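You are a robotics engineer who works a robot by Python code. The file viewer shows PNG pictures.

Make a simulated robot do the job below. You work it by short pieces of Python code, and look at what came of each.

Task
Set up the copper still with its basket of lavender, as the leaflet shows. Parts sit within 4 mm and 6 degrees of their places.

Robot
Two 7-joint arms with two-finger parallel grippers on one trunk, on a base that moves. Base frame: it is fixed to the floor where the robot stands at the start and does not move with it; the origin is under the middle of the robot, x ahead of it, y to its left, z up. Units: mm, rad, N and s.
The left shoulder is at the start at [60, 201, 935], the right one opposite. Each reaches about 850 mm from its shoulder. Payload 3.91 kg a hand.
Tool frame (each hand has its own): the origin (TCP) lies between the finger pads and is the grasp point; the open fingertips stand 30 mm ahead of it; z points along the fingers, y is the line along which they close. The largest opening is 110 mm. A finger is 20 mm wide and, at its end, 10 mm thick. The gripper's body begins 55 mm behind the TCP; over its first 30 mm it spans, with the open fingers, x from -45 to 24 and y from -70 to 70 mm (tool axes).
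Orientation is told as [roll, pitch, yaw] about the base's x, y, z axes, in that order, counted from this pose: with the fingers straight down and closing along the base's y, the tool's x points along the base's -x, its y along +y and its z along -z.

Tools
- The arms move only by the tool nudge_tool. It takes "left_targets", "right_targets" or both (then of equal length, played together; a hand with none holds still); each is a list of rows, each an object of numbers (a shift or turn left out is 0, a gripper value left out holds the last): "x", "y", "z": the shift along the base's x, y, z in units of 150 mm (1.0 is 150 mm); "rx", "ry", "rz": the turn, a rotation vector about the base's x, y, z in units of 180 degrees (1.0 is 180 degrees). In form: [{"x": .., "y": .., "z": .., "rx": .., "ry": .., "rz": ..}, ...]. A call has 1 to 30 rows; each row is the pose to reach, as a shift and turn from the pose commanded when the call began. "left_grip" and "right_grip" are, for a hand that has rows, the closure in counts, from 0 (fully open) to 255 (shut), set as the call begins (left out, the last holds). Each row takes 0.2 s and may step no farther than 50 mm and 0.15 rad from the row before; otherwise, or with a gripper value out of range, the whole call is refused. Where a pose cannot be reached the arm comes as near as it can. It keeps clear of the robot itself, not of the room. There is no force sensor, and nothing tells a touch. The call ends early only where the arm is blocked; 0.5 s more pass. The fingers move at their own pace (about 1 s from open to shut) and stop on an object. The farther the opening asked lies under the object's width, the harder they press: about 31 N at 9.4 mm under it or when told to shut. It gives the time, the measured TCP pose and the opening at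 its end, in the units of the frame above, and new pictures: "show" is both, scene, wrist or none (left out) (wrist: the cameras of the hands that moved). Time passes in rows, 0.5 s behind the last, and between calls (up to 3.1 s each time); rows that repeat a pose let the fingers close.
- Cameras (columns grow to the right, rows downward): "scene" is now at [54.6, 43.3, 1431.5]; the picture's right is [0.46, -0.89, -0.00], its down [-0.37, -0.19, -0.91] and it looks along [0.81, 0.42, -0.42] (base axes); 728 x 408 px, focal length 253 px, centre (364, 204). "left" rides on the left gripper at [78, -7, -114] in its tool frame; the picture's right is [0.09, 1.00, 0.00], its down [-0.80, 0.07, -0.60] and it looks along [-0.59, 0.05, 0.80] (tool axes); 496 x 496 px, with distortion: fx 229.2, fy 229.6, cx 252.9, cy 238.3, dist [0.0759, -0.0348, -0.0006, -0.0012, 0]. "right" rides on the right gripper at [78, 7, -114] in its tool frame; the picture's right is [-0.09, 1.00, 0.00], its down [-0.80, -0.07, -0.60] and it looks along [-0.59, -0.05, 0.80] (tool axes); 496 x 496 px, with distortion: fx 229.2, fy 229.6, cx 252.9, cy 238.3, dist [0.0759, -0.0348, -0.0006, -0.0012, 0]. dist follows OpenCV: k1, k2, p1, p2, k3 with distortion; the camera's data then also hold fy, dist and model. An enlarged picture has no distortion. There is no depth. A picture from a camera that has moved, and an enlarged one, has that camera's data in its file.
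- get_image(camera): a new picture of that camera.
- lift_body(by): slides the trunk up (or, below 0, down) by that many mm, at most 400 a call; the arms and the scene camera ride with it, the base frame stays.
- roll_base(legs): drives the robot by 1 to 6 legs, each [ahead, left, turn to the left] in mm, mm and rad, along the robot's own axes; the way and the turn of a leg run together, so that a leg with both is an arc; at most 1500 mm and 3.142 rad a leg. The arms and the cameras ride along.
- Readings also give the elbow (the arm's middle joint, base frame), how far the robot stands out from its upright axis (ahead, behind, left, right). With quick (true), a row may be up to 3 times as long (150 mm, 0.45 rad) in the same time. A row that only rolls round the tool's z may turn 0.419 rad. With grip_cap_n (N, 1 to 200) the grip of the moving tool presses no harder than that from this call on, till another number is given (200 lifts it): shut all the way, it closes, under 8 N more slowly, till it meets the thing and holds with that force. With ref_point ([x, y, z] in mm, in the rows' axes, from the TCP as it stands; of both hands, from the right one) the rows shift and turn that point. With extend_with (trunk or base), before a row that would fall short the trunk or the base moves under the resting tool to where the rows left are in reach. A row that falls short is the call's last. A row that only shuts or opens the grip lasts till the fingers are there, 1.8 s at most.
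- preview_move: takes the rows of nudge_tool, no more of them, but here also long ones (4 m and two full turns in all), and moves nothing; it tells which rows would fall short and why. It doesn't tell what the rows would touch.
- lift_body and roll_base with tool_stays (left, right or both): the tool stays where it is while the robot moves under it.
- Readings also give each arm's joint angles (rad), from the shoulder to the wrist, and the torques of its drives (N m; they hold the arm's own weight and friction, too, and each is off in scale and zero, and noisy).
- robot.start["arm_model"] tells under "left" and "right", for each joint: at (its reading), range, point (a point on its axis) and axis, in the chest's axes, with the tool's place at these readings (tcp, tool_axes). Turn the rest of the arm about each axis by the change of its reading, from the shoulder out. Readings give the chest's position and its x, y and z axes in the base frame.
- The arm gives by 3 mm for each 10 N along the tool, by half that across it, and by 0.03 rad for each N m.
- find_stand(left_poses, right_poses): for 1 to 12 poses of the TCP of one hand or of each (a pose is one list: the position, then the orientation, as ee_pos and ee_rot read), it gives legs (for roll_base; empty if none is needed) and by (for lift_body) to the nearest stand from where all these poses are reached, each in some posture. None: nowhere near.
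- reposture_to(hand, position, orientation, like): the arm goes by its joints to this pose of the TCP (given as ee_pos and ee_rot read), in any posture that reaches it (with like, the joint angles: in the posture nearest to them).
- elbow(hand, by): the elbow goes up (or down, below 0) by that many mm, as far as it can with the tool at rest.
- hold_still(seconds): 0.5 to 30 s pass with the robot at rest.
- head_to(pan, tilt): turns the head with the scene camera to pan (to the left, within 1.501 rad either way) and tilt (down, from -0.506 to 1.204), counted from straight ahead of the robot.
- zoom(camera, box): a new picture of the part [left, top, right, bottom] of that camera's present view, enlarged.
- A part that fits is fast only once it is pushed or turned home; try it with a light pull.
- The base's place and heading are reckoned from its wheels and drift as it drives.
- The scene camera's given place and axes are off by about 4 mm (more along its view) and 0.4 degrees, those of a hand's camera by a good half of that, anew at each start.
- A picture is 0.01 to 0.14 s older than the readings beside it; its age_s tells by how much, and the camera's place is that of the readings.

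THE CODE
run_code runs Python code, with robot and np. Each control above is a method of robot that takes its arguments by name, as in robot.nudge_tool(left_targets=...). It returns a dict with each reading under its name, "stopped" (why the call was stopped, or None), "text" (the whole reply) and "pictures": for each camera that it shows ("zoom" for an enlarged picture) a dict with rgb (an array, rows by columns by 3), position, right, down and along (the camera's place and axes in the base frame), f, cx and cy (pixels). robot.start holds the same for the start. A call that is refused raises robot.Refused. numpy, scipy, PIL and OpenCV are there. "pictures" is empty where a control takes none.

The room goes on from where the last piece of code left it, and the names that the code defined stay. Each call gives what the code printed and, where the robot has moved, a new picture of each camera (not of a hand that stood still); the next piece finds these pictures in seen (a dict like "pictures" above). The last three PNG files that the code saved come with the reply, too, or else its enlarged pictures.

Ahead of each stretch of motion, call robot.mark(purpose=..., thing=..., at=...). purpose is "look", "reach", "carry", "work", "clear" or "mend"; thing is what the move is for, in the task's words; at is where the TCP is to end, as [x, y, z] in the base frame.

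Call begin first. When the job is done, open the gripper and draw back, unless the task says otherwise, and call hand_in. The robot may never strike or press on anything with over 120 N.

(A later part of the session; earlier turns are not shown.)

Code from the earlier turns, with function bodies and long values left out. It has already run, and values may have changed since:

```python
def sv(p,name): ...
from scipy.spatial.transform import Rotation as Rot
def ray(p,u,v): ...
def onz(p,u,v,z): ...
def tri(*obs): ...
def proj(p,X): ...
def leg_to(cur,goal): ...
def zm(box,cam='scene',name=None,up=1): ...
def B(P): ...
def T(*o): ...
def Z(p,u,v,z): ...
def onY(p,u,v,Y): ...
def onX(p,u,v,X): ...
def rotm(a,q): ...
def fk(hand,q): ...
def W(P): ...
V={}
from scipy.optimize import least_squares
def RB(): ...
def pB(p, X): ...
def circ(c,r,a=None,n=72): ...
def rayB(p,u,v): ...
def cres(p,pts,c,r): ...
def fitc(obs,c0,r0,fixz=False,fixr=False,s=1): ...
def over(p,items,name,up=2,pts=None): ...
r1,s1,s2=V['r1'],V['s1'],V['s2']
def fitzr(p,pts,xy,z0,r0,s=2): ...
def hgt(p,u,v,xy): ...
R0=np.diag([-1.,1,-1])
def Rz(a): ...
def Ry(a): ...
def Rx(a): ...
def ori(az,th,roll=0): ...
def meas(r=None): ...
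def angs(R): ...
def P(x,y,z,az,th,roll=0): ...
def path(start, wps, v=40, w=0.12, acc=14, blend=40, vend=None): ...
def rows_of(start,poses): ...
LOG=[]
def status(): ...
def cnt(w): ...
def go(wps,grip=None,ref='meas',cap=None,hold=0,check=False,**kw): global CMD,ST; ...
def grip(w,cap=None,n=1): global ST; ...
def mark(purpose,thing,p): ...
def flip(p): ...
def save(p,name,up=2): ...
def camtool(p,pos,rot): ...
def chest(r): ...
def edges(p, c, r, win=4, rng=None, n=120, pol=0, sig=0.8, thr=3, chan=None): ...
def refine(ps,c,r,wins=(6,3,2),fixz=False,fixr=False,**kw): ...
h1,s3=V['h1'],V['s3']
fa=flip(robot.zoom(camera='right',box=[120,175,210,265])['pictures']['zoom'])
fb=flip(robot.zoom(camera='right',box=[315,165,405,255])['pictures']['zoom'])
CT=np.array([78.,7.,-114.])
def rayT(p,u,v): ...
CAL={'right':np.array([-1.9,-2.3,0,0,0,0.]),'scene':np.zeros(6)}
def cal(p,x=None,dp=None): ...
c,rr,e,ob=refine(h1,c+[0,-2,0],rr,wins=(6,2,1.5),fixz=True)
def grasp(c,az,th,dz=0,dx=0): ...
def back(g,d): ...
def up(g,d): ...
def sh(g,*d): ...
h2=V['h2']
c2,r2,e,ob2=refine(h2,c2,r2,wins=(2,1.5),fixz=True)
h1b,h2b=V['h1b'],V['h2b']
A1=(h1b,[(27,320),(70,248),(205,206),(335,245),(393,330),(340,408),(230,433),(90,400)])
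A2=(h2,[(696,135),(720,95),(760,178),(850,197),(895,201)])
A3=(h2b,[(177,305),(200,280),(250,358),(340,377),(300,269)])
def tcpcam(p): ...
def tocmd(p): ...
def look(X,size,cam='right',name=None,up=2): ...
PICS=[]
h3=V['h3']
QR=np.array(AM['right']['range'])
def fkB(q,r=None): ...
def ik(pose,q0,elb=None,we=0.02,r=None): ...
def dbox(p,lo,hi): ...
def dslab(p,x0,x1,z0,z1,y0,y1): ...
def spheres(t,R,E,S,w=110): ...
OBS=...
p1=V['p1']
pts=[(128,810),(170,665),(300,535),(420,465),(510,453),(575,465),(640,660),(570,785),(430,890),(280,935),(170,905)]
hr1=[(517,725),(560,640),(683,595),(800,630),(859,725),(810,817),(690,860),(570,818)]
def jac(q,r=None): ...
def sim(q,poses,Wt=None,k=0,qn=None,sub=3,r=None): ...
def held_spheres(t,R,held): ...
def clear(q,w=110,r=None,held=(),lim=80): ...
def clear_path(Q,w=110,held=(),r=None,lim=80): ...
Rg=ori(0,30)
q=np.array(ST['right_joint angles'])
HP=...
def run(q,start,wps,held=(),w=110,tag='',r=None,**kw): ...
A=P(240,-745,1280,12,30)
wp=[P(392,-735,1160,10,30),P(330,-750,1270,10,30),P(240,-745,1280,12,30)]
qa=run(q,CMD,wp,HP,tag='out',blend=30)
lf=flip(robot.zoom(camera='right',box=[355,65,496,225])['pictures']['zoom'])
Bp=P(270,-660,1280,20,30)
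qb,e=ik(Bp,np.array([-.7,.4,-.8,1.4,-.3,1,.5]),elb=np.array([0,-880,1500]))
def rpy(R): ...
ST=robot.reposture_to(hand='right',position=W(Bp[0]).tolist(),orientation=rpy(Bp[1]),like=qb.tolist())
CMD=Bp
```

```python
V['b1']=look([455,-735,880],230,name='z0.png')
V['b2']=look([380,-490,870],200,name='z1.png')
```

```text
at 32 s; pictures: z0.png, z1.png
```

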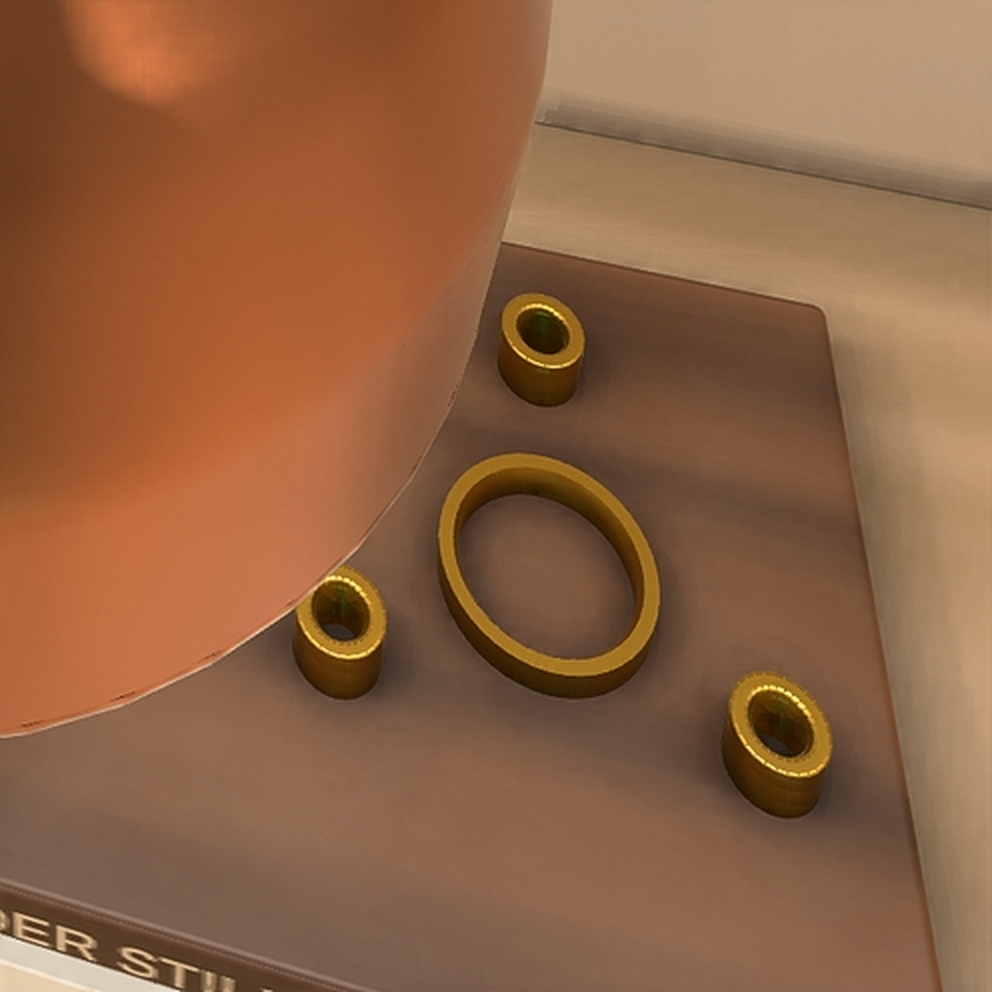

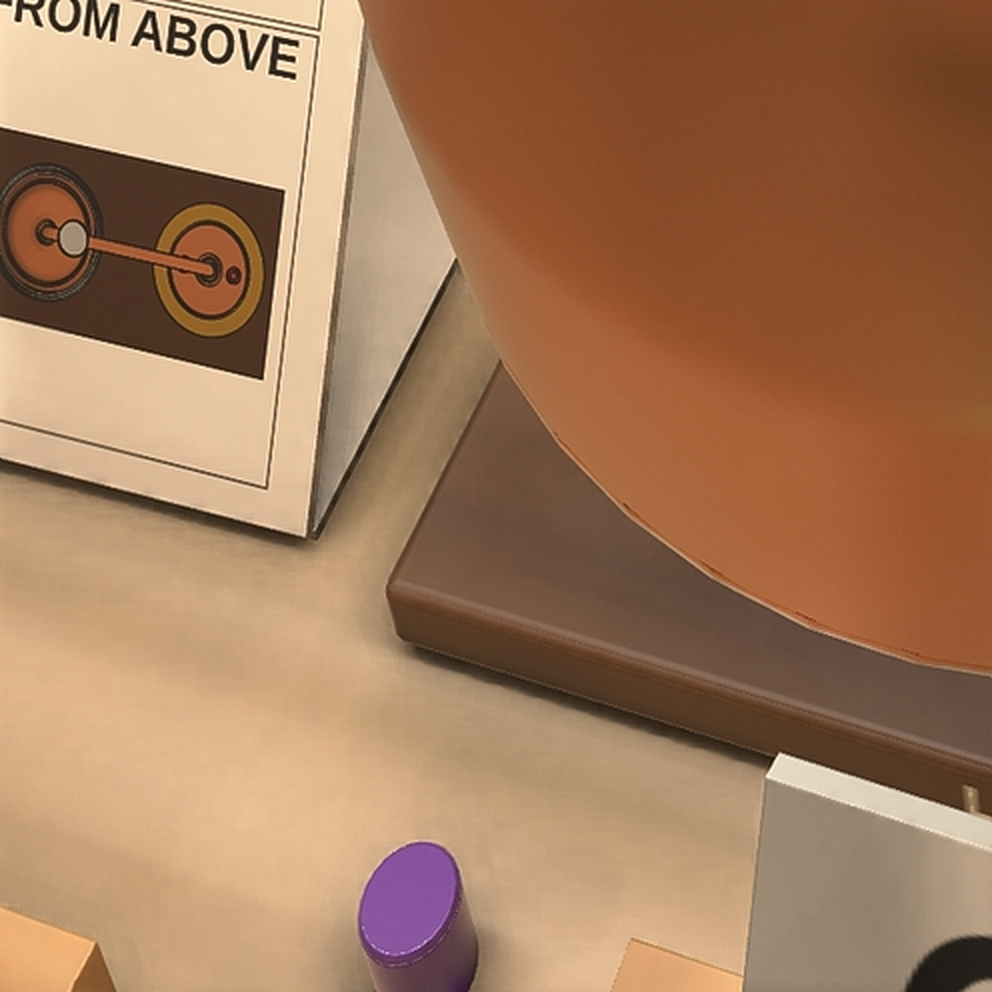

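```python
b1,b2,p1b=V['b1'],V['b2'],V['p1b']
def E2(p,pts,s=2): return (p,np.array(pts,float)/s)
PT={ # name: (guess, [(pic,u,v)])
 'sL':([425,-700,890],[(b1,342/2,612/2),(p1,932/2,865/2),(r1,418/2,432/2)]),
 'sR':([425,-790,890],[(b1,780/2,724/2),(r1,186/2,278/2)]),
 'sB':([500,-745,890],[(b1,543/2,330/2),(r1,200/2,511/2)]),
 'bBR':([540,-820,876],[(b1,823/2,306/2),(p1b,873/2,678/2)]),
 'tray':([392,-1143,868],[(h1,9,361),(h2,27.5,411),(h3,84/2,863/2)]),
}
CI={
 'pot':([335,-1208,950,49.2],[ob[0],ob2[0]]),
 'heater':([446,-569,920,60],[E2(p1,pts),E2(r1,hr1),E2(p1b,[(10,625),(100,604),(170,612),(225,835),(180,905),(115,975)])]),
 'ring':([448,-747,884,25],[E2(b1,[(437,535),(460,475),(520,453),(590,475),(645,540),(660,595),(635,658),(570,676),(490,640)]),E2(r1,[(200,397),(220,355),(265,341),(320,360),(342,410),(320,455),(275,466),(220,442)]),E2(p1b,[(715,838),(765,870),(791,945),(610,925),(630,980)])]),
 'col':([336,-1326,972,49],[E2(*A1),E2(*A2),E2(*A3)]),
 'basket':([217,-1341,916,35.5],[E2(h1b,[(471,680),(500,612),(580,593),(720,655),(826,810),(800,868),(730,889),(560,825)]),E2(h2b,[(755,665),(790,622),(860,613),(960,628),(820,757),(950,835)])]),
}
FT=[(fa,437/2,746/2,[10,-1,30]),(fa,347/2,478/2,[-10,-1,30]),(fb,686/2,796/2,[10,1,30]),(fb,727/2,503/2,[-10,1,30])]
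r1['t']=10.4
for p in(h1,h1b,h2,h2b,h3): p['cam']='right'
def posed(p,x,dp):
    q={k:v for k,v in p.items() if k!='rgb'};cal(q,x,dp);return q
def cres2(p,pts,c,r):
    pts=np.asarray(pts);A=RB()@np.stack([p['right'],p['down'],p['along']],1);o=B(p['position'])
    d=np.c_[(pts[:,0]-p['cx'])/p['f'],(pts[:,1]-p['cy'])/p['f'],np.ones(len(pts))]@A.T
    X=o+d*((c[2]-o[2])/d[:,2])[:,None];e=X[:,:2]-c[:2];n=np.linalg.norm(e,axis=1);e/=n[:,None]
    nn=np.cross(np.c_[-e[:,1],e[:,0],0*n],d);nn/=np.linalg.norm(nn,axis=1)[:,None]
    return (n-r)*np.abs((nn[:,:2]*e).sum(1))
cres=lambda p,pts,c,r: cres2(p,pts,np.asarray(c,float),r)
def bundle(PT,CI,verbose=True):
    ts=sorted({o[0]['t'] for v in PT.values() for o in v[1]}|{o[0]['t'] for v in CI.values() for o in v[1]})
    x0=np.r_[CAL['right'],56.5,np.zeros(6*len(ts)),np.concatenate([v[0] for v in PT.values()]),np.concatenate([v[0] for v in CI.values()])]
    def f(x):
        m=x[:6];D=x[7:7+6*len(ts)].reshape(-1,6);k=7+6*len(ts);R=[m[:3]/2.0,m[3:]/3.5,(D[:,:3]/0.9).ravel(),(D[:,3:]/1.2).ravel(),[(x[6]-56.3)/0.6]]
        Rm=Rot.from_rotvec(m[3:]/1000).as_matrix()
        for p,u,v,X in FT:
            d=Rm@rayT(p,u,v);Xv=np.array([X[0],X[1]*x[6],X[2]])-(CT+m[:3]);R.append((Xv-d*(d@Xv))/0.4)
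        for nm,(g,obs) in PT.items():
            X=x[k:k+3];k+=3
            for p,u,v in obs:
                o,d=rayB(posed(p,m,D[ts.index(p['t'])]),u,v);R.append(((X-o)-d*(d@(X-o)))/0.35)
        for nm,(g,obs) in CI.items():
            X=x[k:k+4];k+=4
            for p,pp in obs: R.append(cres(posed(p,m,D[ts.index(p['t'])]),pp,X[:3],X[3])/0.3*min(1,np.sqrt(12/len(pp))))
        return np.concatenate(R)
    S=least_squares(f,x0,loss='soft_l1',f_scale=1.5);x=S.x;C=np.sqrt(np.diag(np.linalg.inv(S.jac.T@S.jac)));k=7+6*len(ts);out={}
    print('mount',x[:7],'+-',C[:6],'rms',np.sqrt(np.mean(S.fun**2)).round(2))
    if verbose:
        for t,d in zip(ts,x[7:k].reshape(-1,6)):print(' ',t,d)
    for nm in PT: out[nm]=x[k:k+3];print(nm,x[k:k+3],C[k:k+3]);k+=3
    for nm in CI: out[nm]=x[k:k+4];print(nm,x[k:k+4],C[k:k+4]);k+=4
    return x[:6],out
m,out=bundle(PT,CI)
```

```text
mount [-2.12 -2.04  1.97  1.18 -4.46  1.29 56.7 ] +- [0.7  0.46 1.18 2.04 2.09 2.28] rms 1.07
  10.4 [ 0.15 -0.42 -1.13 -1.01  0.21 -0.07]
  16.6 [ 0.5  -0.3  -0.4  -0.33  0.15 -0.33]
  18.5 [-1.    0.59  0.32  0.25 -0.85  0.4 ]
  21.2 [ 0.35 -0.25  0.08 -0.05 -0.11 -0.12]
  25.4 [ 0.07  0.62  0.78  0.53 -0.26  0.06]
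  31.5 [-0.23 -0.16  0.19 -0.01  0.   -0.06]
sL [ 424.76 -704.1   886.14] [2.16 0.93 3.4 ]
sR [ 426.44 -790.9   883.69] [2.43 0.98 3.8 ]
sB [ 493.79 -746.29  894.07] [2.93 0.93 3.77]
bBR [ 533.56 -815.83  872.86] [5.16 2.14 6.24]
tray [  397.36 -1144.58   864.16] [4.02 1.11 4.19]
pot [  334.92 -1208.38   951.54    48.76] [1.9  1.28 1.73 0.48]
heater [ 448.35 -568.33  918.29   60.57] [2.29 1.66 2.9  0.55]
ring [ 449.44 -746.86  881.74   23.26] [2.11 0.88 2.97 0.18]
col [  338.16 -1328.09   972.1     48.69] [1.91 2.21 1.58 0.48]
basket [  219.31 -1343.76   913.98    35.75] [1.23 2.43 2.12 0.37]
at 32 s; pictures: none, as the robot has not moved
```

```python
CAL['right']=m.copy()
def Q(): return np.array(ST['right_joint angles'])
def go2(wps,held=(),w=None,minc=10,dry=False,**kw):
    # simulate, check clearances, then move
    pk={k:kw[k] for k in('v','acc','blend','vend') if k in kw}
    pp=path(CMD,wps,**pk);Qs=sim(Q(),pp);ww=w or max(ST['right_grip_width'],kw.get('grip') or 0)
    cl=clear_path(Qs,ww,held,lim=45);lim=np.minimum(Qs-QR[:,0],QR[:,1]-Qs).min(0)
    print('plan',len(pp),'q',Qs[-1].round(2),'lim',lim.argmin(),lim.min().round(2),'dq',np.abs(np.diff(np.vstack([Q(),Qs]),axis=0)).max().round(2),cl)
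    if dry: return
    assert all(v[0]>=minc for v in cl.values()),'too close'
    assert go(wps,ref='cmd',**kw)
mark('carry','copper pot onto the heater',[440,-572,1002])
go2([P(335,-600,1250,24,30),P(420,-575,1140,25,30),P(440.4,-572,1090,25,30),P(440.4,-572,1035,25,30)],HP,blend=40,minc=15)
V['p2']=look([448,-568,945],190,name='z0.png')
V['p2b']=look(CMD[0]+[8,3,-30],170,name='z1.png')
V['p2s']=look([448,-568,945],330,cam='scene',name='z2.png')
```

```text
plan 12 q [-0.06  0.95 -0.48  0.96 -0.04  0.68  0.16] lim 3 0.88 dq 0.1 {'shelf': (11, 21, 6), 'onion': (37, 45, 9)}
Traceback (most recent call last):
  File "code37", line 14, in <module>
    go2([P(335,-600,1250,24,30),P(420,-575,1140,25,30),P(440.4,-572,1090,25,30),P(440.4,-572,1035,25,30)],HP,blend=40,minc=15)
    ~~~^^^^^^^^^^^^^^^^^^^^^^^^^^^^^^^^^^^^^^^^^^^^^^^^^^^^^^^^^^^^^^^^^^^^^^^^^^^^^^^^^^^^^^^^^^^^^^^^^^^^^^^^^^^^^^^^^^^^^^^
  File "code37", line 11, in go2
    assert all(v[0]>=minc for v in cl.values()),'too close'
           ~~~^^^^^^^^^^^^^^^^^^^^^^^^^^^^^^^^^
AssertionError: too close
at 32 s; pictures: none, as the robot has not moved
```

```python
go2([P(330,-595,1235,24,30),P(392,-575,1115,25,30),P(440.4,-572,1062,25,30),P(440.4,-572,1035,25,30)],HP,blend=30,minc=15)
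V['p2']=look([448,-568,945],190,name='z0.png')
V['p2b']=look(CMD[0]+[8,3,-30],170,name='z1.png')
V['p2s']=look([448,-568,945],330,cam='scene',name='z2.png')
```

```text
plan 12 q [-0.05  0.95 -0.46  0.96 -0.06  0.68  0.17] lim 3 0.92 dq 0.09 {'onion': (20, 45, 8), 'shelf': (35, 26, 3)}
t 34.6 tcp [ 440.3  -573.64 1034.  ] az,tilt,roll [24.81, 30.14, -0.1] err [-0.1  -1.64 -1.  ] w 98.0 elbow [  99.1 -767.9 1326.5] q [-0.049, 0.939, -0.452, 0.981, -0.079, 0.674, 0.182] chest z 1135.5 stopped None
at 35 s; pictures: scene, right, z0.png, z1.png, z2.png
```

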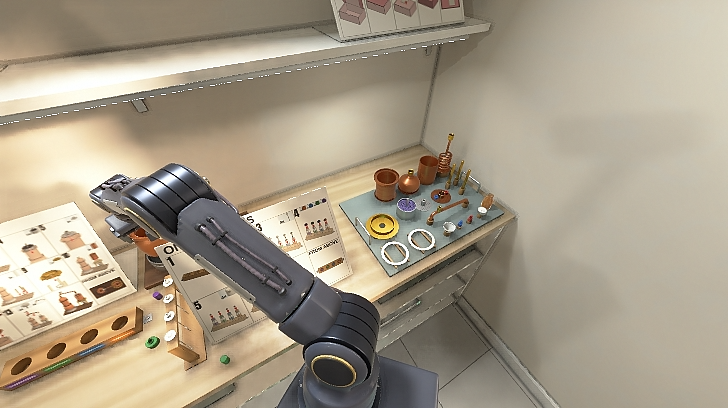

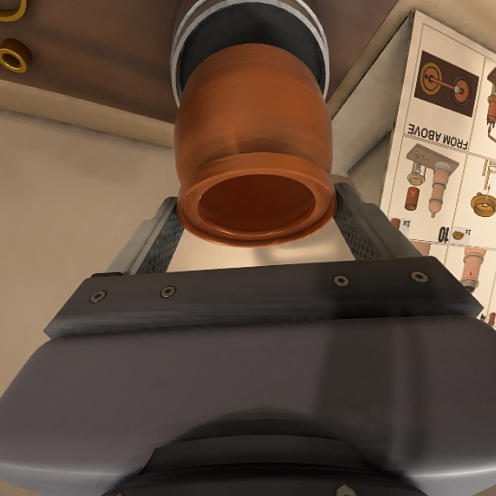

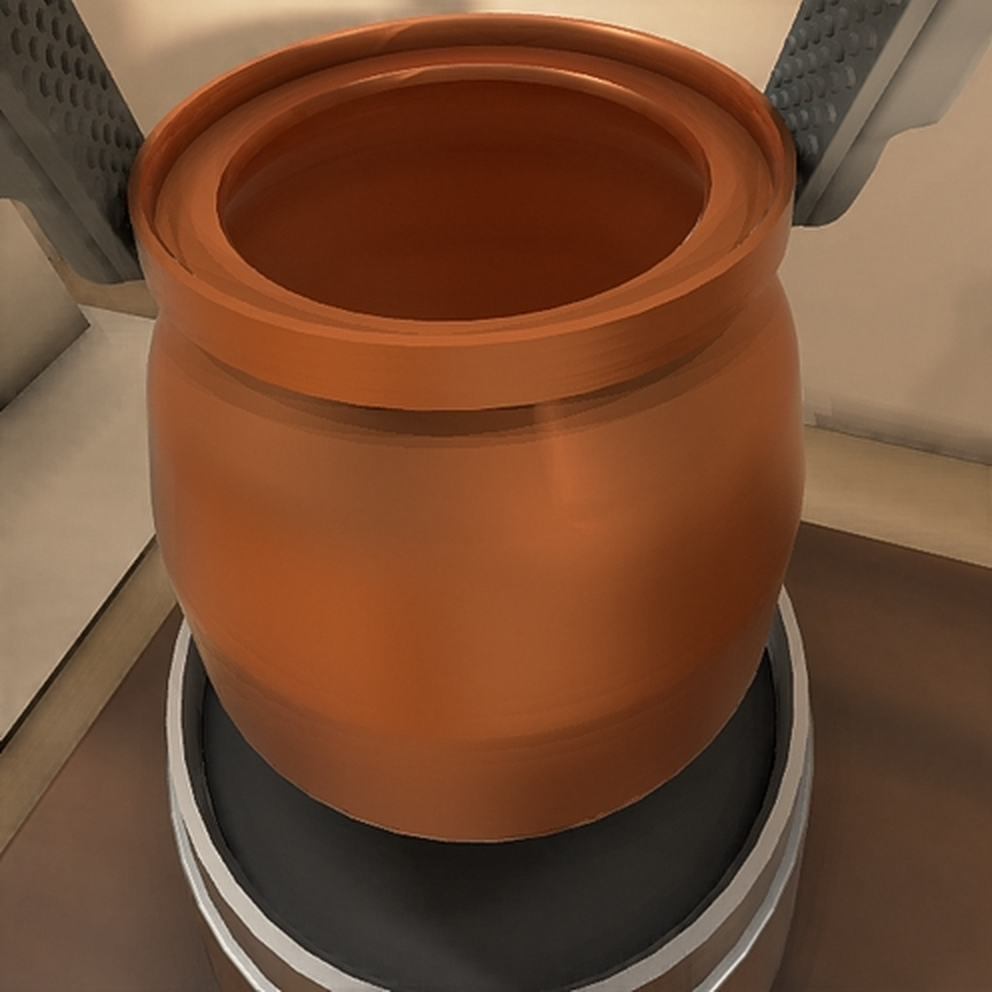

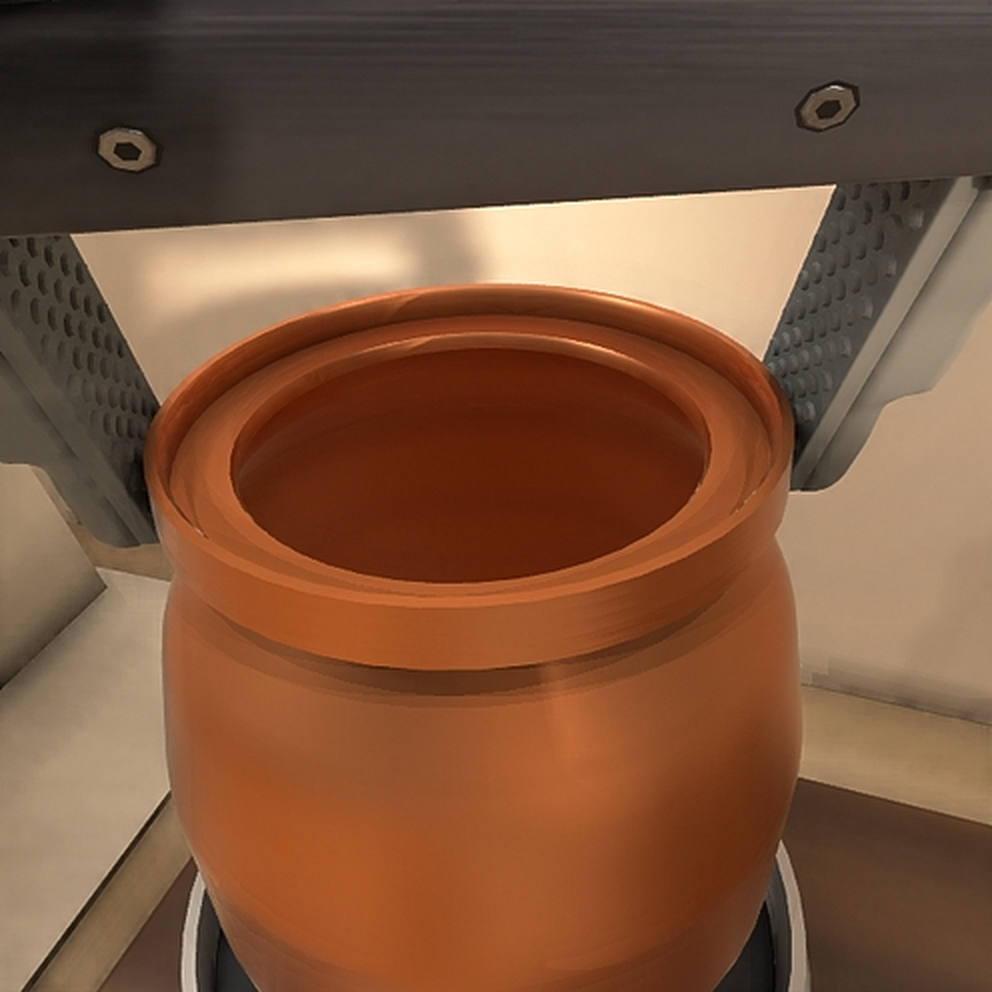

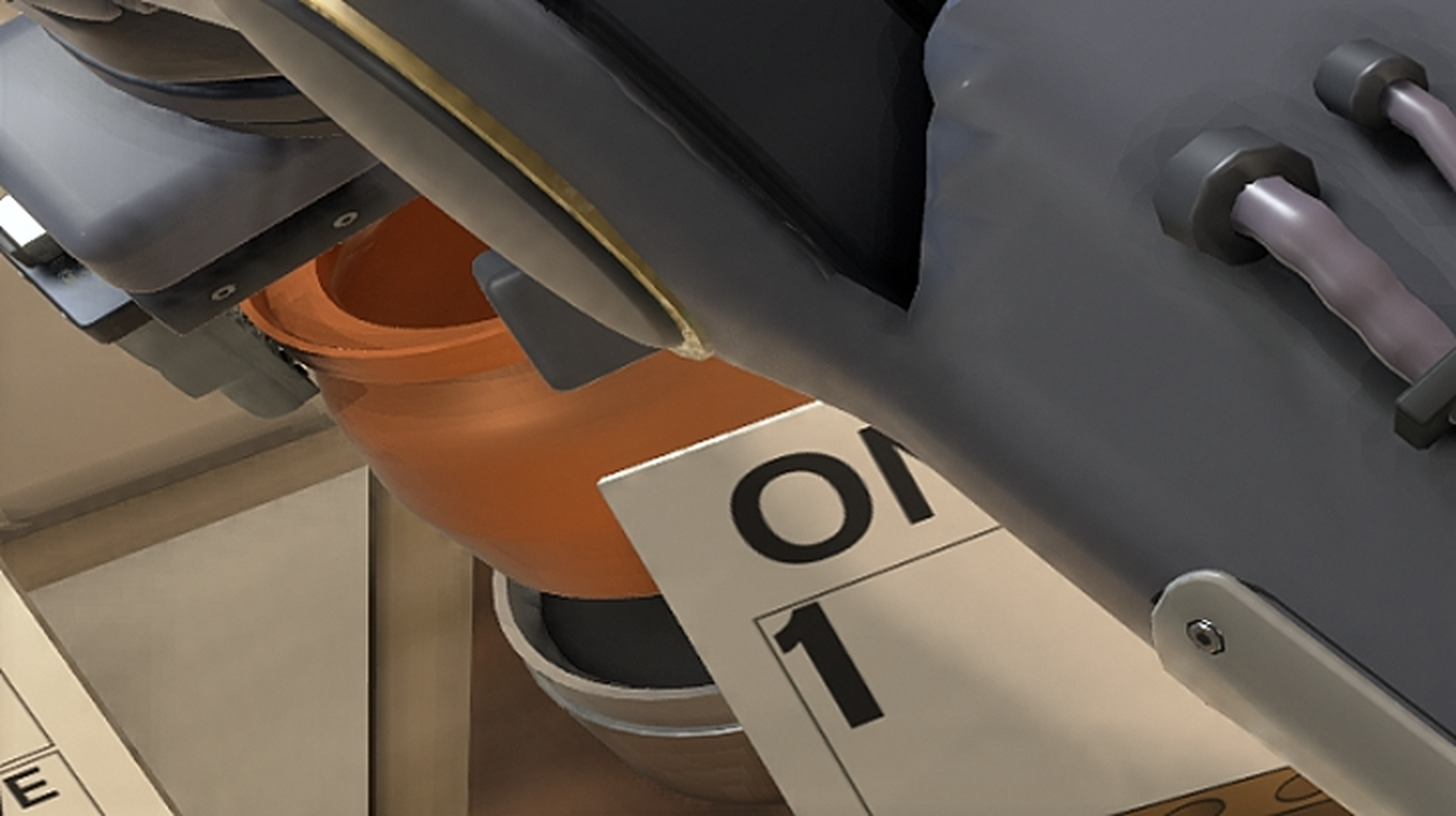

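```python
p2=V['p2']
hp=[(183,615),(166,720),(182,815),(240,920),(330,985),(630,985),(735,910),(800,795),(811,700),(790,600)]
CI['heater'][1].append(E2(p2,hp))
PT['lavbase']=([570,-470,862],[(p1,341/2,437/2),(V['p2s'],0,0)][:1]);del PT['lavbase']
m,out=bundle(PT,CI,False);CAL['right']=m.copy();tocmd(p2)
Rh=out['heater'][3]
ch,_,e=fitc([E2(p2,hp)],out['heater'][:3],Rh,fixr=True);print('heater',ch,e)
pr=[(128,205),(170,110),(300,38),(470,13),(650,38),(760,100),(796,170),(740,260),(600,325),(450,345),(300,325),(180,275)]
cp,_,e=fitc([E2(p2,pr)],CMD[0],49,fixr=True);cp,_,e,o_=refine(p2,cp,49,wins=(2,1.5),fixr=True);print('pot rim',cp,e)
bp=[(240,748),(300,797),(380,828),(470,842),(570,830),(660,790),(720,735)]
print('pot bottom',fitzr(p2,bp,cp,940,50))
ip=[(187,720),(200,810),(255,905),(350,970),(620,962),(720,895),(780,800),(793,700)]
print('heater inner',fitzr(p2,ip,ch,ch[2],57))
tocmd(p1);ch1,_,e=fitc([E2(p1,pts)],out['heater'][:3],Rh,fixr=True);print(ch1,'floor',fitzr(p1,[(170,800),(200,690),(300,570),(420,497),(500,484),(570,493)],ch1,908,57))
```

```text
mount [-1.97 -2.1   1.87  0.98 -4.91  0.86 56.75] +- [0.67 0.43 1.17 1.92 1.92 2.12] rms 1.06
sL [ 424.93 -703.72  886.05] [2.01 0.87 3.2 ]
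sR [ 426.69 -790.6   883.49] [2.3  0.9  3.62]
sB [ 494.02 -745.91  894.  ] [2.79 0.84 3.61]
bBR [ 533.83 -815.45  872.81] [5.08 2.06 6.07]
tray [  397.31 -1144.5    864.19] [4.02 1.1  4.18]
pot [  334.84 -1208.31   951.61    48.77] [1.9  1.27 1.73 0.48]
heater [ 449.01 -567.32  917.43   60.82] [1.7  1.06 1.87 0.39]
ring [ 449.66 -746.5   881.62   23.28] [1.95 0.8  2.74 0.17]
col [  338.13 -1328.03   972.2     48.7 ] [1.91 2.2  1.57 0.48]
basket [  219.3  -1343.76   914.06    35.76] [1.23 2.43 2.12 0.37]
heater [ 448.   -567.87  916.14] 0.2658376109988674
pot rim [ 448.6  -568.05 1024.87] 0.18635982606255522
pot bottom (array([946.62,  54.76]), np.float64(0.4485762116670704))
heater inner (array([915.45,  57.91]), np.float64(0.7300224597769834))
[ 448.31 -568.53  914.44] floor (array([908.55,  54.74]), np.float64(0.6227132779384329))
at 35 s; pictures: none, as the robot has not moved
```

```python
go2([sh(CMD,-0.5,0.2,-34)],HP,v=12,acc=8)
def camdz(): 
    p=PICS[-1];t,F=tcpcam(p);c_,A=chest(ST);tf=fkB(Q())[0];print('cam-cmd',t-CMD[0],'meas-cmd',meas()[0]-CMD[0],'fk-cmd',tf-CMD[0],'tq',ST['right_joint torques'])
V['p3']=p3=look([448,-568,935],190,name='z0.png');camdz()
cp3,_,e,o_=refine(p3,cp+[-.5,.2,-34],49,wins=(5,2,1.5),fixr=True);print('pot rim',cp3,e)
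print(LOG[-2][1]['right_joint torques'])
```

```text
plan 5 q [-0.03  0.99 -0.44  0.99 -0.07  0.61  0.18] lim 3 0.94 dq 0.02 {'onion': (44, 45, 0), 'rack': (22, 45, 4)}
t 35.8 tcp [ 440.93 -571.34 1002.9 ] az,tilt,roll [24.75, 30.14, -0.2] err [1.03 0.46 1.9 ] w 98.0 elbow [ 104.11 -763.6  1315.6 ] q [-0.031, 0.983, -0.449, 1.002, -0.077, 0.607, 0.187] chest z 1135.5 stopped None
cam-cmd [1.46 1.43 1.27] meas-cmd [1.03 0.46 1.9 ] fk-cmd [ 0.   -2.07  2.05] tq [-7.84, -17.26, -0.17, -4.89, -0.05, -0.86, 0.11]
pot rim [ 449.95 -567.    988.97] 0.21983014851421204
[-9.56, -18.99, 0.0, -5.64, -0.04, -1.21, 0.05]
at 36 s; pictures: scene, right, z0.png
```

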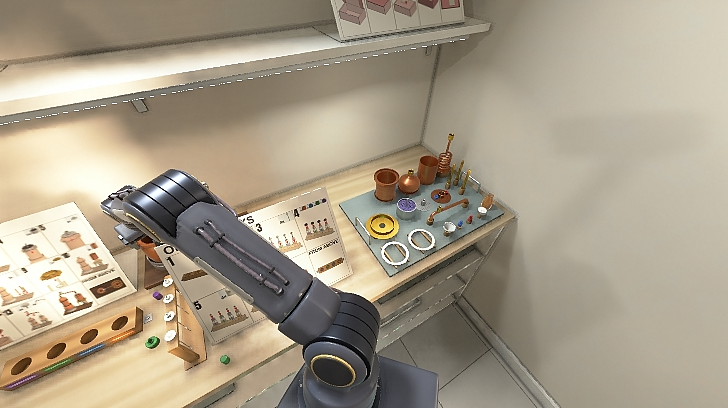

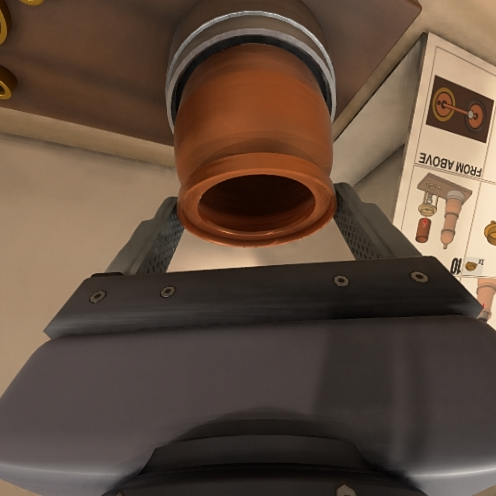

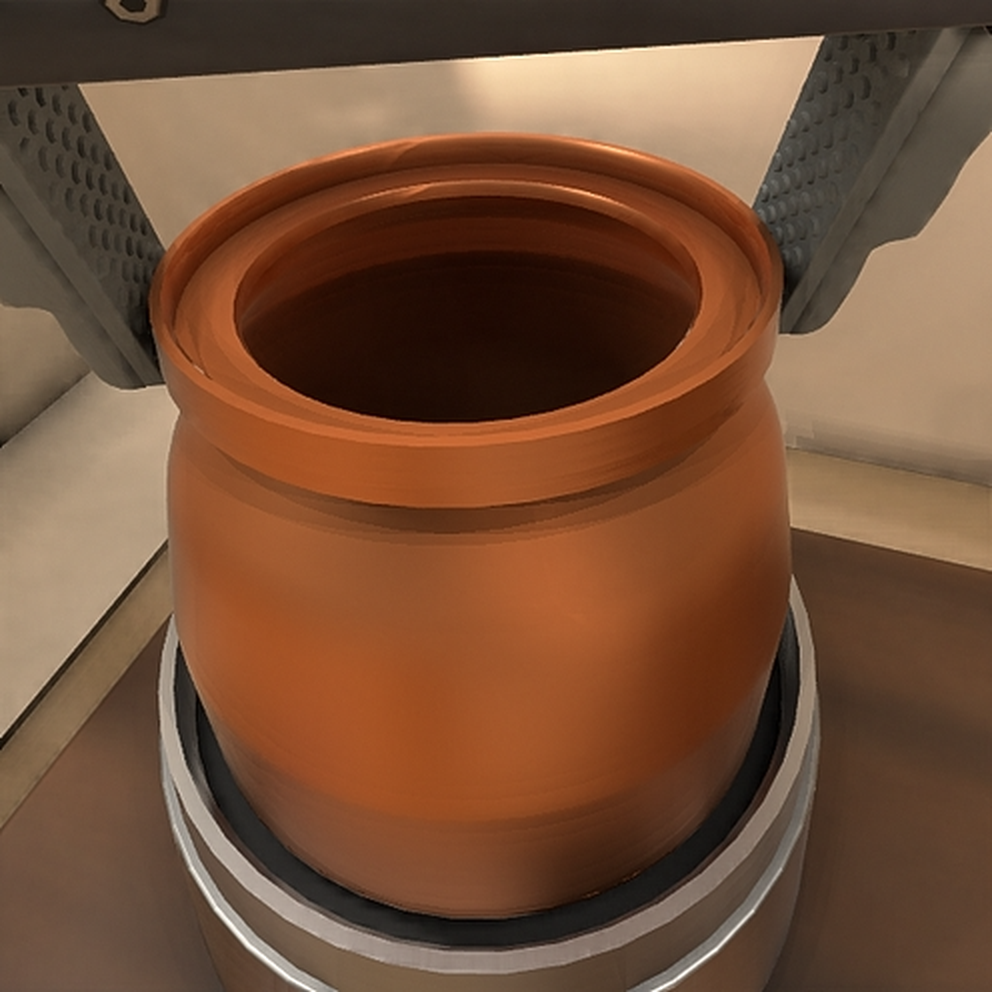

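```python
V['p3b']=p3b=look([430,-577,915],150,name='z0.png')
for p in(p2,p3,p3b):
    c0=ch.copy()
    c_,_,e,o_=refine(p,c0,57.9,wins=(4,2),fixr=True,rng=[(-100,100)],pol=1);print('inner rim',c_,e,len(o_[0][1]))
over(p3b,[circ(c_,57.9),circ(c_-[0,0,8],57.9)],'z1.png',pts=o_[0][1])
for p,z in((p2,946.6),(p3,912.6),(p3b,912.6)):
    cb,rb,e,o_=refine(p,np.array([448.5,-568,z]),54.8,wins=(4,2),fixz=True,rng=[(-40,40)],pol=-1,n=240);print('pot bottom',cb,rb,e)
```

```text
inner rim [ 447.37 -567.83  916.37] 0.10546191332185917 51
inner rim [ 447.28 -568.08  916.29] 0.34081916653668126 33
inner rim [ 447.38 -568.09  915.62] 0.27921646881379786 31
pot bottom [ 445.24 -569.37  946.6 ] 51.10642665906037 0.026863782763967087
pot bottom [ 444.42 -568.95  912.6 ] 50.81090195298124 0.14601843658471272
pot bottom [ 444.16 -569.04  912.6 ] 50.534848304668955 0.13427943876220588
at 36 s; pictures: z0.png, z1.png
```

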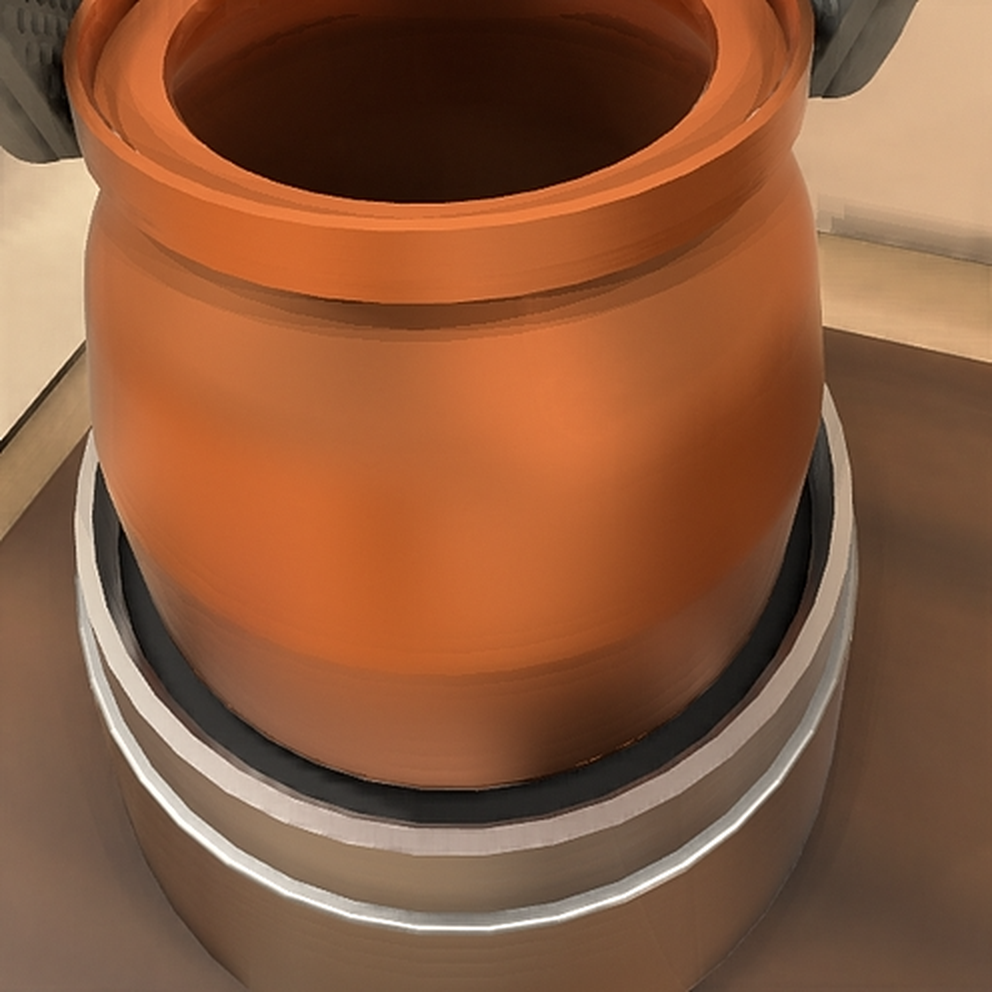

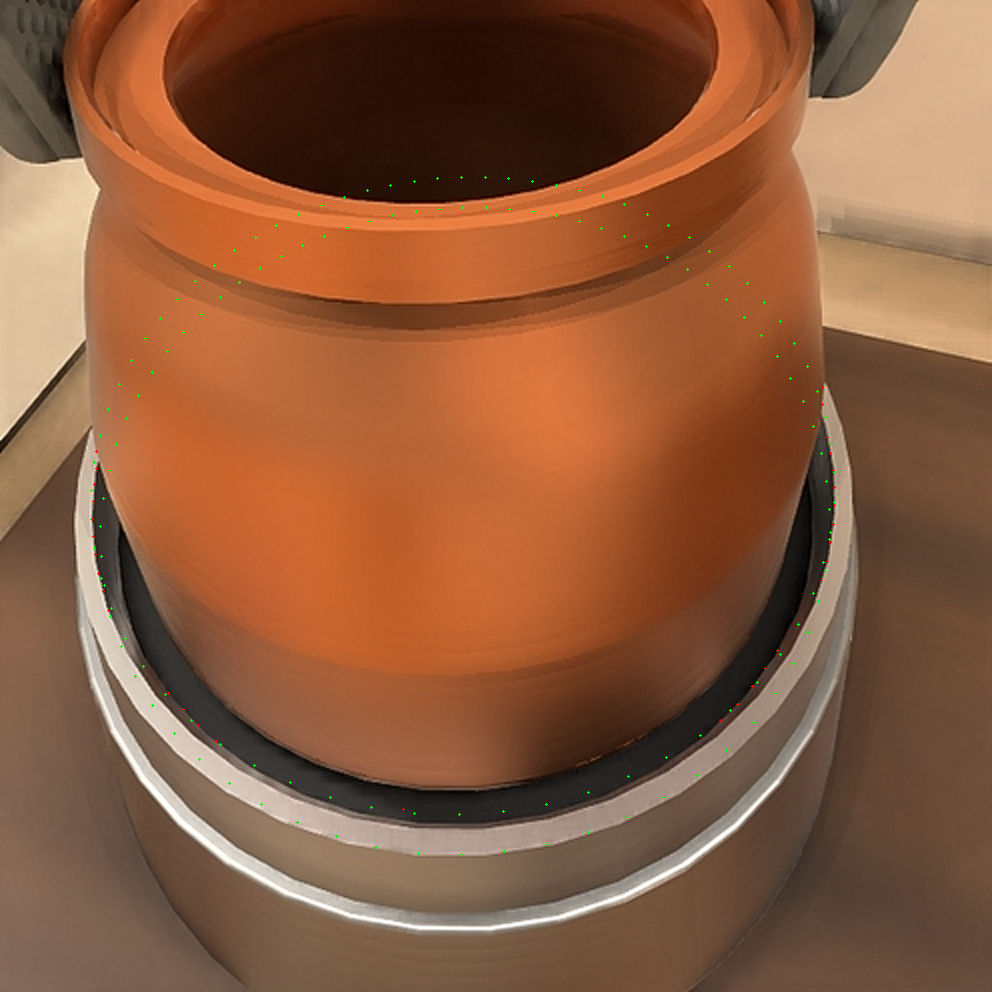

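```python
hp3=[(88,440),(75,520),(83,600),(120,690),(190,770),(290,828),(440,855),(590,832),(700,778),(800,672),(846,565),(850,480),(830,395)]
for z in(914,918,922): print(fitc([E2(p3b,hp3)],[448,-568,z],60,fixz=True))
CI['heater'][1].append(E2(p3b,hp3))
m,out=bundle(PT,CI,True)
CAL['right']=m.copy()
for p in(p1,p2,p3,p3b):tocmd(p)
Rh=out['heater'][3]
for p,pp in((p1,pts),(p2,hp),(p3b,hp3)):print(fitc([E2(p,pp)],out['heater'][:3],Rh,fixr=True))
pr3=[(149,315),(190,215),(310,152),(460,131),(620,148),(740,205),(783,280),(730,365),(600,427),(450,446),(300,425),(200,378)]
cp3,_,e=fitc([E2(p3,pr3)],CMD[0],49,fixr=True);print(cp3,e,fitc([E2(p2,pr)],CMD[0],49,fixr=True))
bp3=[(200,685),(270,742),(350,775),(450,789),(560,775),(650,737),(720,680)]
print('pot bottom',fitzr(p3b,bp3,cp3,910,50))
```

```text
(array([ 446.41, -568.36,  914.  ]), np.float64(60.2173875184197), 0.1631810083385913)
(array([ 443.14, -569.73,  918.  ]), np.float64(58.56632038462682), 0.15867925981175313)
(array([ 439.87, -571.1 ,  922.  ]), np.float64(56.91527194357144), 0.15418066040980638)
mount [-2.11 -2.15  1.92  0.65 -4.29  0.91 56.71] +- [0.66 0.42 1.16 1.82 1.85 2.06] rms 1.06
  10.4 [-0.02 -0.66 -0.83 -1.03  0.21  0.22]
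  16.6 [ 0.53 -0.33 -0.4  -0.35  0.12 -0.34]
  18.5 [-1.02  0.6   0.32  0.24 -0.87  0.39]
  21.2 [ 0.33 -0.23  0.08 -0.05 -0.11 -0.11]
  25.4 [-0.07  1.03  0.18  0.33 -0.13 -0.03]
  31.5 [-0.47 -0.15  0.11 -0.02  0.21  0.01]
  34.6 [ 0.17  0.04 -0.83 -0.06 -0.12 -0.03]
  35.8 [ 0.37 -0.12  2.05  0.29  0.08 -0.09]
sL [ 425.03 -703.69  885.03] [1.94 0.82 3.14]
sR [ 426.79 -790.71  882.47] [2.23 0.87 3.56]
sB [ 494.2  -745.94  892.99] [2.72 0.8  3.55]
bBR [ 534.24 -815.64  871.5 ] [5.04 2.04 6.04]
tray [  397.3  -1144.48   864.18] [4.01 1.09 4.19]
pot [  334.89 -1208.33   951.55    48.76] [1.9  1.27 1.73 0.48]
heater [ 449.75 -566.53  915.49   61.1 ] [1.53 0.88 1.74 0.35]
ring [ 449.77 -746.53  880.61   23.31] [1.87 0.76 2.66 0.17]
col [  338.18 -1328.03   972.1     48.68] [1.92 2.2  1.57 0.48]
basket [  219.36 -1343.77   913.96    35.74] [1.23 2.43 2.12 0.37]
(array([ 448.98, -567.78,  913.29]), np.float64(61.096252371440826), 0.6495741967414893)
(array([ 448.59, -567.6 ,  915.27]), np.float64(61.096252371440826), 0.2693323454362917)
(array([ 448.21, -567.59,  911.83]), np.float64(61.096252371440826), 0.16366211764899555)
[ 448.16 -567.77  991.08] 0.5671637853178142 (array([ 449.09, -567.82, 1024.55]), 49, 0.40815136615261866)
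pot bottom (array([910.3 ,  53.63]), np.float64(0.10197296456186497))
at 36 s; pictures: none, as the robot has not moved
```

```python
OBS['lav']=lambda p:dslab(p,370,520,858,1127,-455,-20)
q=Q();S_=CMD
g1=P(80,-1202,945,20,20)
for name,wps in {
 'a':[back(CMD,45),P(395,-610,1130,22,25),P(340,-760,1190,15,20),P(230,-1120,1185,10,20),P(110,-1200,1080,20,20),g1],
 'b':[back(CMD,45),P(430,-620,1090,20,25),P(430,-900,1090,0,22),P(380,-1180,1080,-10,20),P(180,-1230,1040,10,20),g1],
 'c':[back(CMD,45),P(430,-620,1090,20,25),P(430,-900,1090,0,22),P(380,-1180,1080,-20,20),P(180,-1230,1040,-25,20),P(80,-1200,945,-25,20)],
 'd':[back(CMD,45),P(395,-610,1130,22,25),P(340,-760,1190,15,20),P(260,-1120,1185,-10,20),P(140,-1200,1050,-25,20),P(80,-1200,945,-25,20)],
 }.items():
    q1=run(q,S_,wps,tag=name,blend=60,v=48)
    run(q1,wps[-1],wps[-2:0:-1]+[P(440,-572,1030,25,20)],tag='   back',blend=60,v=48)
```

```text
a 24 q [-0.18 -0.9  -1.61  2.04 -0.92  0.67 -0.69] E [ -239. -1186.  1316.] err 0.0 lim 1 0.56 dq 0.14 {'rack': (26, 45, 0), 'onion': (12, 45, 2), 'shelf': (18, 21, 5)}
   back 24 q [ 0.02  1.04 -0.41  0.72 -0.03  0.99  0.14] E [ 118. -761. 1294.] err 0.0 lim 1 0.57 dq 0.14 {'onion': (27, 51, 9), 'shelf': (19, 21, 17)}
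b 25 q [ 1.57  0.3  -0.4   2.04  0.99  0.72 -2.31] E [    9. -1066.  1405.] err 0.0 lim 3 0.61 dq 0.25 {'rack': (25, 45, 0), 'onion': (19, 45, 13)}
   back 24 q [ 0.02  1.04 -0.4   0.72 -0.05  0.99  0.14] E [ 119. -763. 1295.] err 0.0 lim 3 0.62 dq 0.26 {'onion': (20, 45, 10)}
c 25 q [ 1.43  0.22 -0.43  2.21  1.36  0.37 -1.85] E [   -0. -1042.  1421.] err 0.0 lim 3 0.44 dq 0.33 {'rack': (25, 45, 0), 'onion': (20, 45, 2)}
   back 24 q [ 0.02  1.04 -0.39  0.72 -0.05  0.99  0.14] E [ 119. -763. 1295.] err 0.0 lim 3 0.45 dq 0.33 {'onion': (21, 45, 10)}
d 24 q [-0.34 -0.41 -1.98  2.21 -0.81  0.15  0.15] E [ -120. -1114.  1412.] err 0.0 lim 3 0.44 dq 0.23 {'rack': (26, 45, 0), 'onion': (12, 45, 2), 'shelf': (18, 21, 5)}
   back 24 q [ 0.02  1.04 -0.41  0.72 -0.03  0.99  0.14] E [ 118. -761. 1295.] err 0.0 lim 3 0.45 dq 0.22 {'onion': (12, 51, 7), 'shelf': (19, 21, 17)}
at 36 s; pictures: none, as the robot has not moved
```

```python
mark('clear','copper pot',back(CMD,40))
grip(110)
V['p4']=p4=look([448,-568,950],190,name='z2.png')
g1h=P(80,-1202,945,20,20)
mark('reach','first gasket',[80,-1202,900])
go2([sh(CMD,-5,-3,45),P(445,-640,1085,18,24),P(452,-900,1090,0,22),P(400,-1190,1080,-10,20),P(170,-1230,1030,10,20),g1h],blend=[25,60,60,80,60],v=48)
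V['g1']=look([85,-1200,876],150,name='z0.png')
V['g1b']=look([190,-1260,880],330,name='z1.png')
```

```text
t 36.6 tcp [ 440.82 -571.97 1001.1 ] az,tilt,roll [24.81, 30.08, -0.2] err [ 0.92 -0.17  0.1 ] w 110.0 elbow [ 107.16 -765.84 1315.7 ] q [-0.03, 0.983, -0.449, 1.004, -0.077, 0.606, 0.187] chest z 1135.5 stopped None
plan 25 q [ 1.62  0.29 -0.34  2.04  0.97  0.71 -2.29] lim 3 0.61 dq 0.26 {'rack': (27, 45, 0), 'onion': (34, 45, 2), 'shelf': (42, 19, 8)}
t 42.7 tcp [   80.34 -1203.     946.  ] az,tilt,roll [19.98, 20.34, -0.05] err [ 0.34 -1.    1.  ] w 110.0 elbow [   -0.36 -1067.46  1408.1 ] q [1.639, 0.29, -0.325, 2.039, 0.965, 0.71, -2.286] chest z 1135.4 stopped None
at 43 s; pictures: scene, right, z2.png, z0.png, z1.png
```

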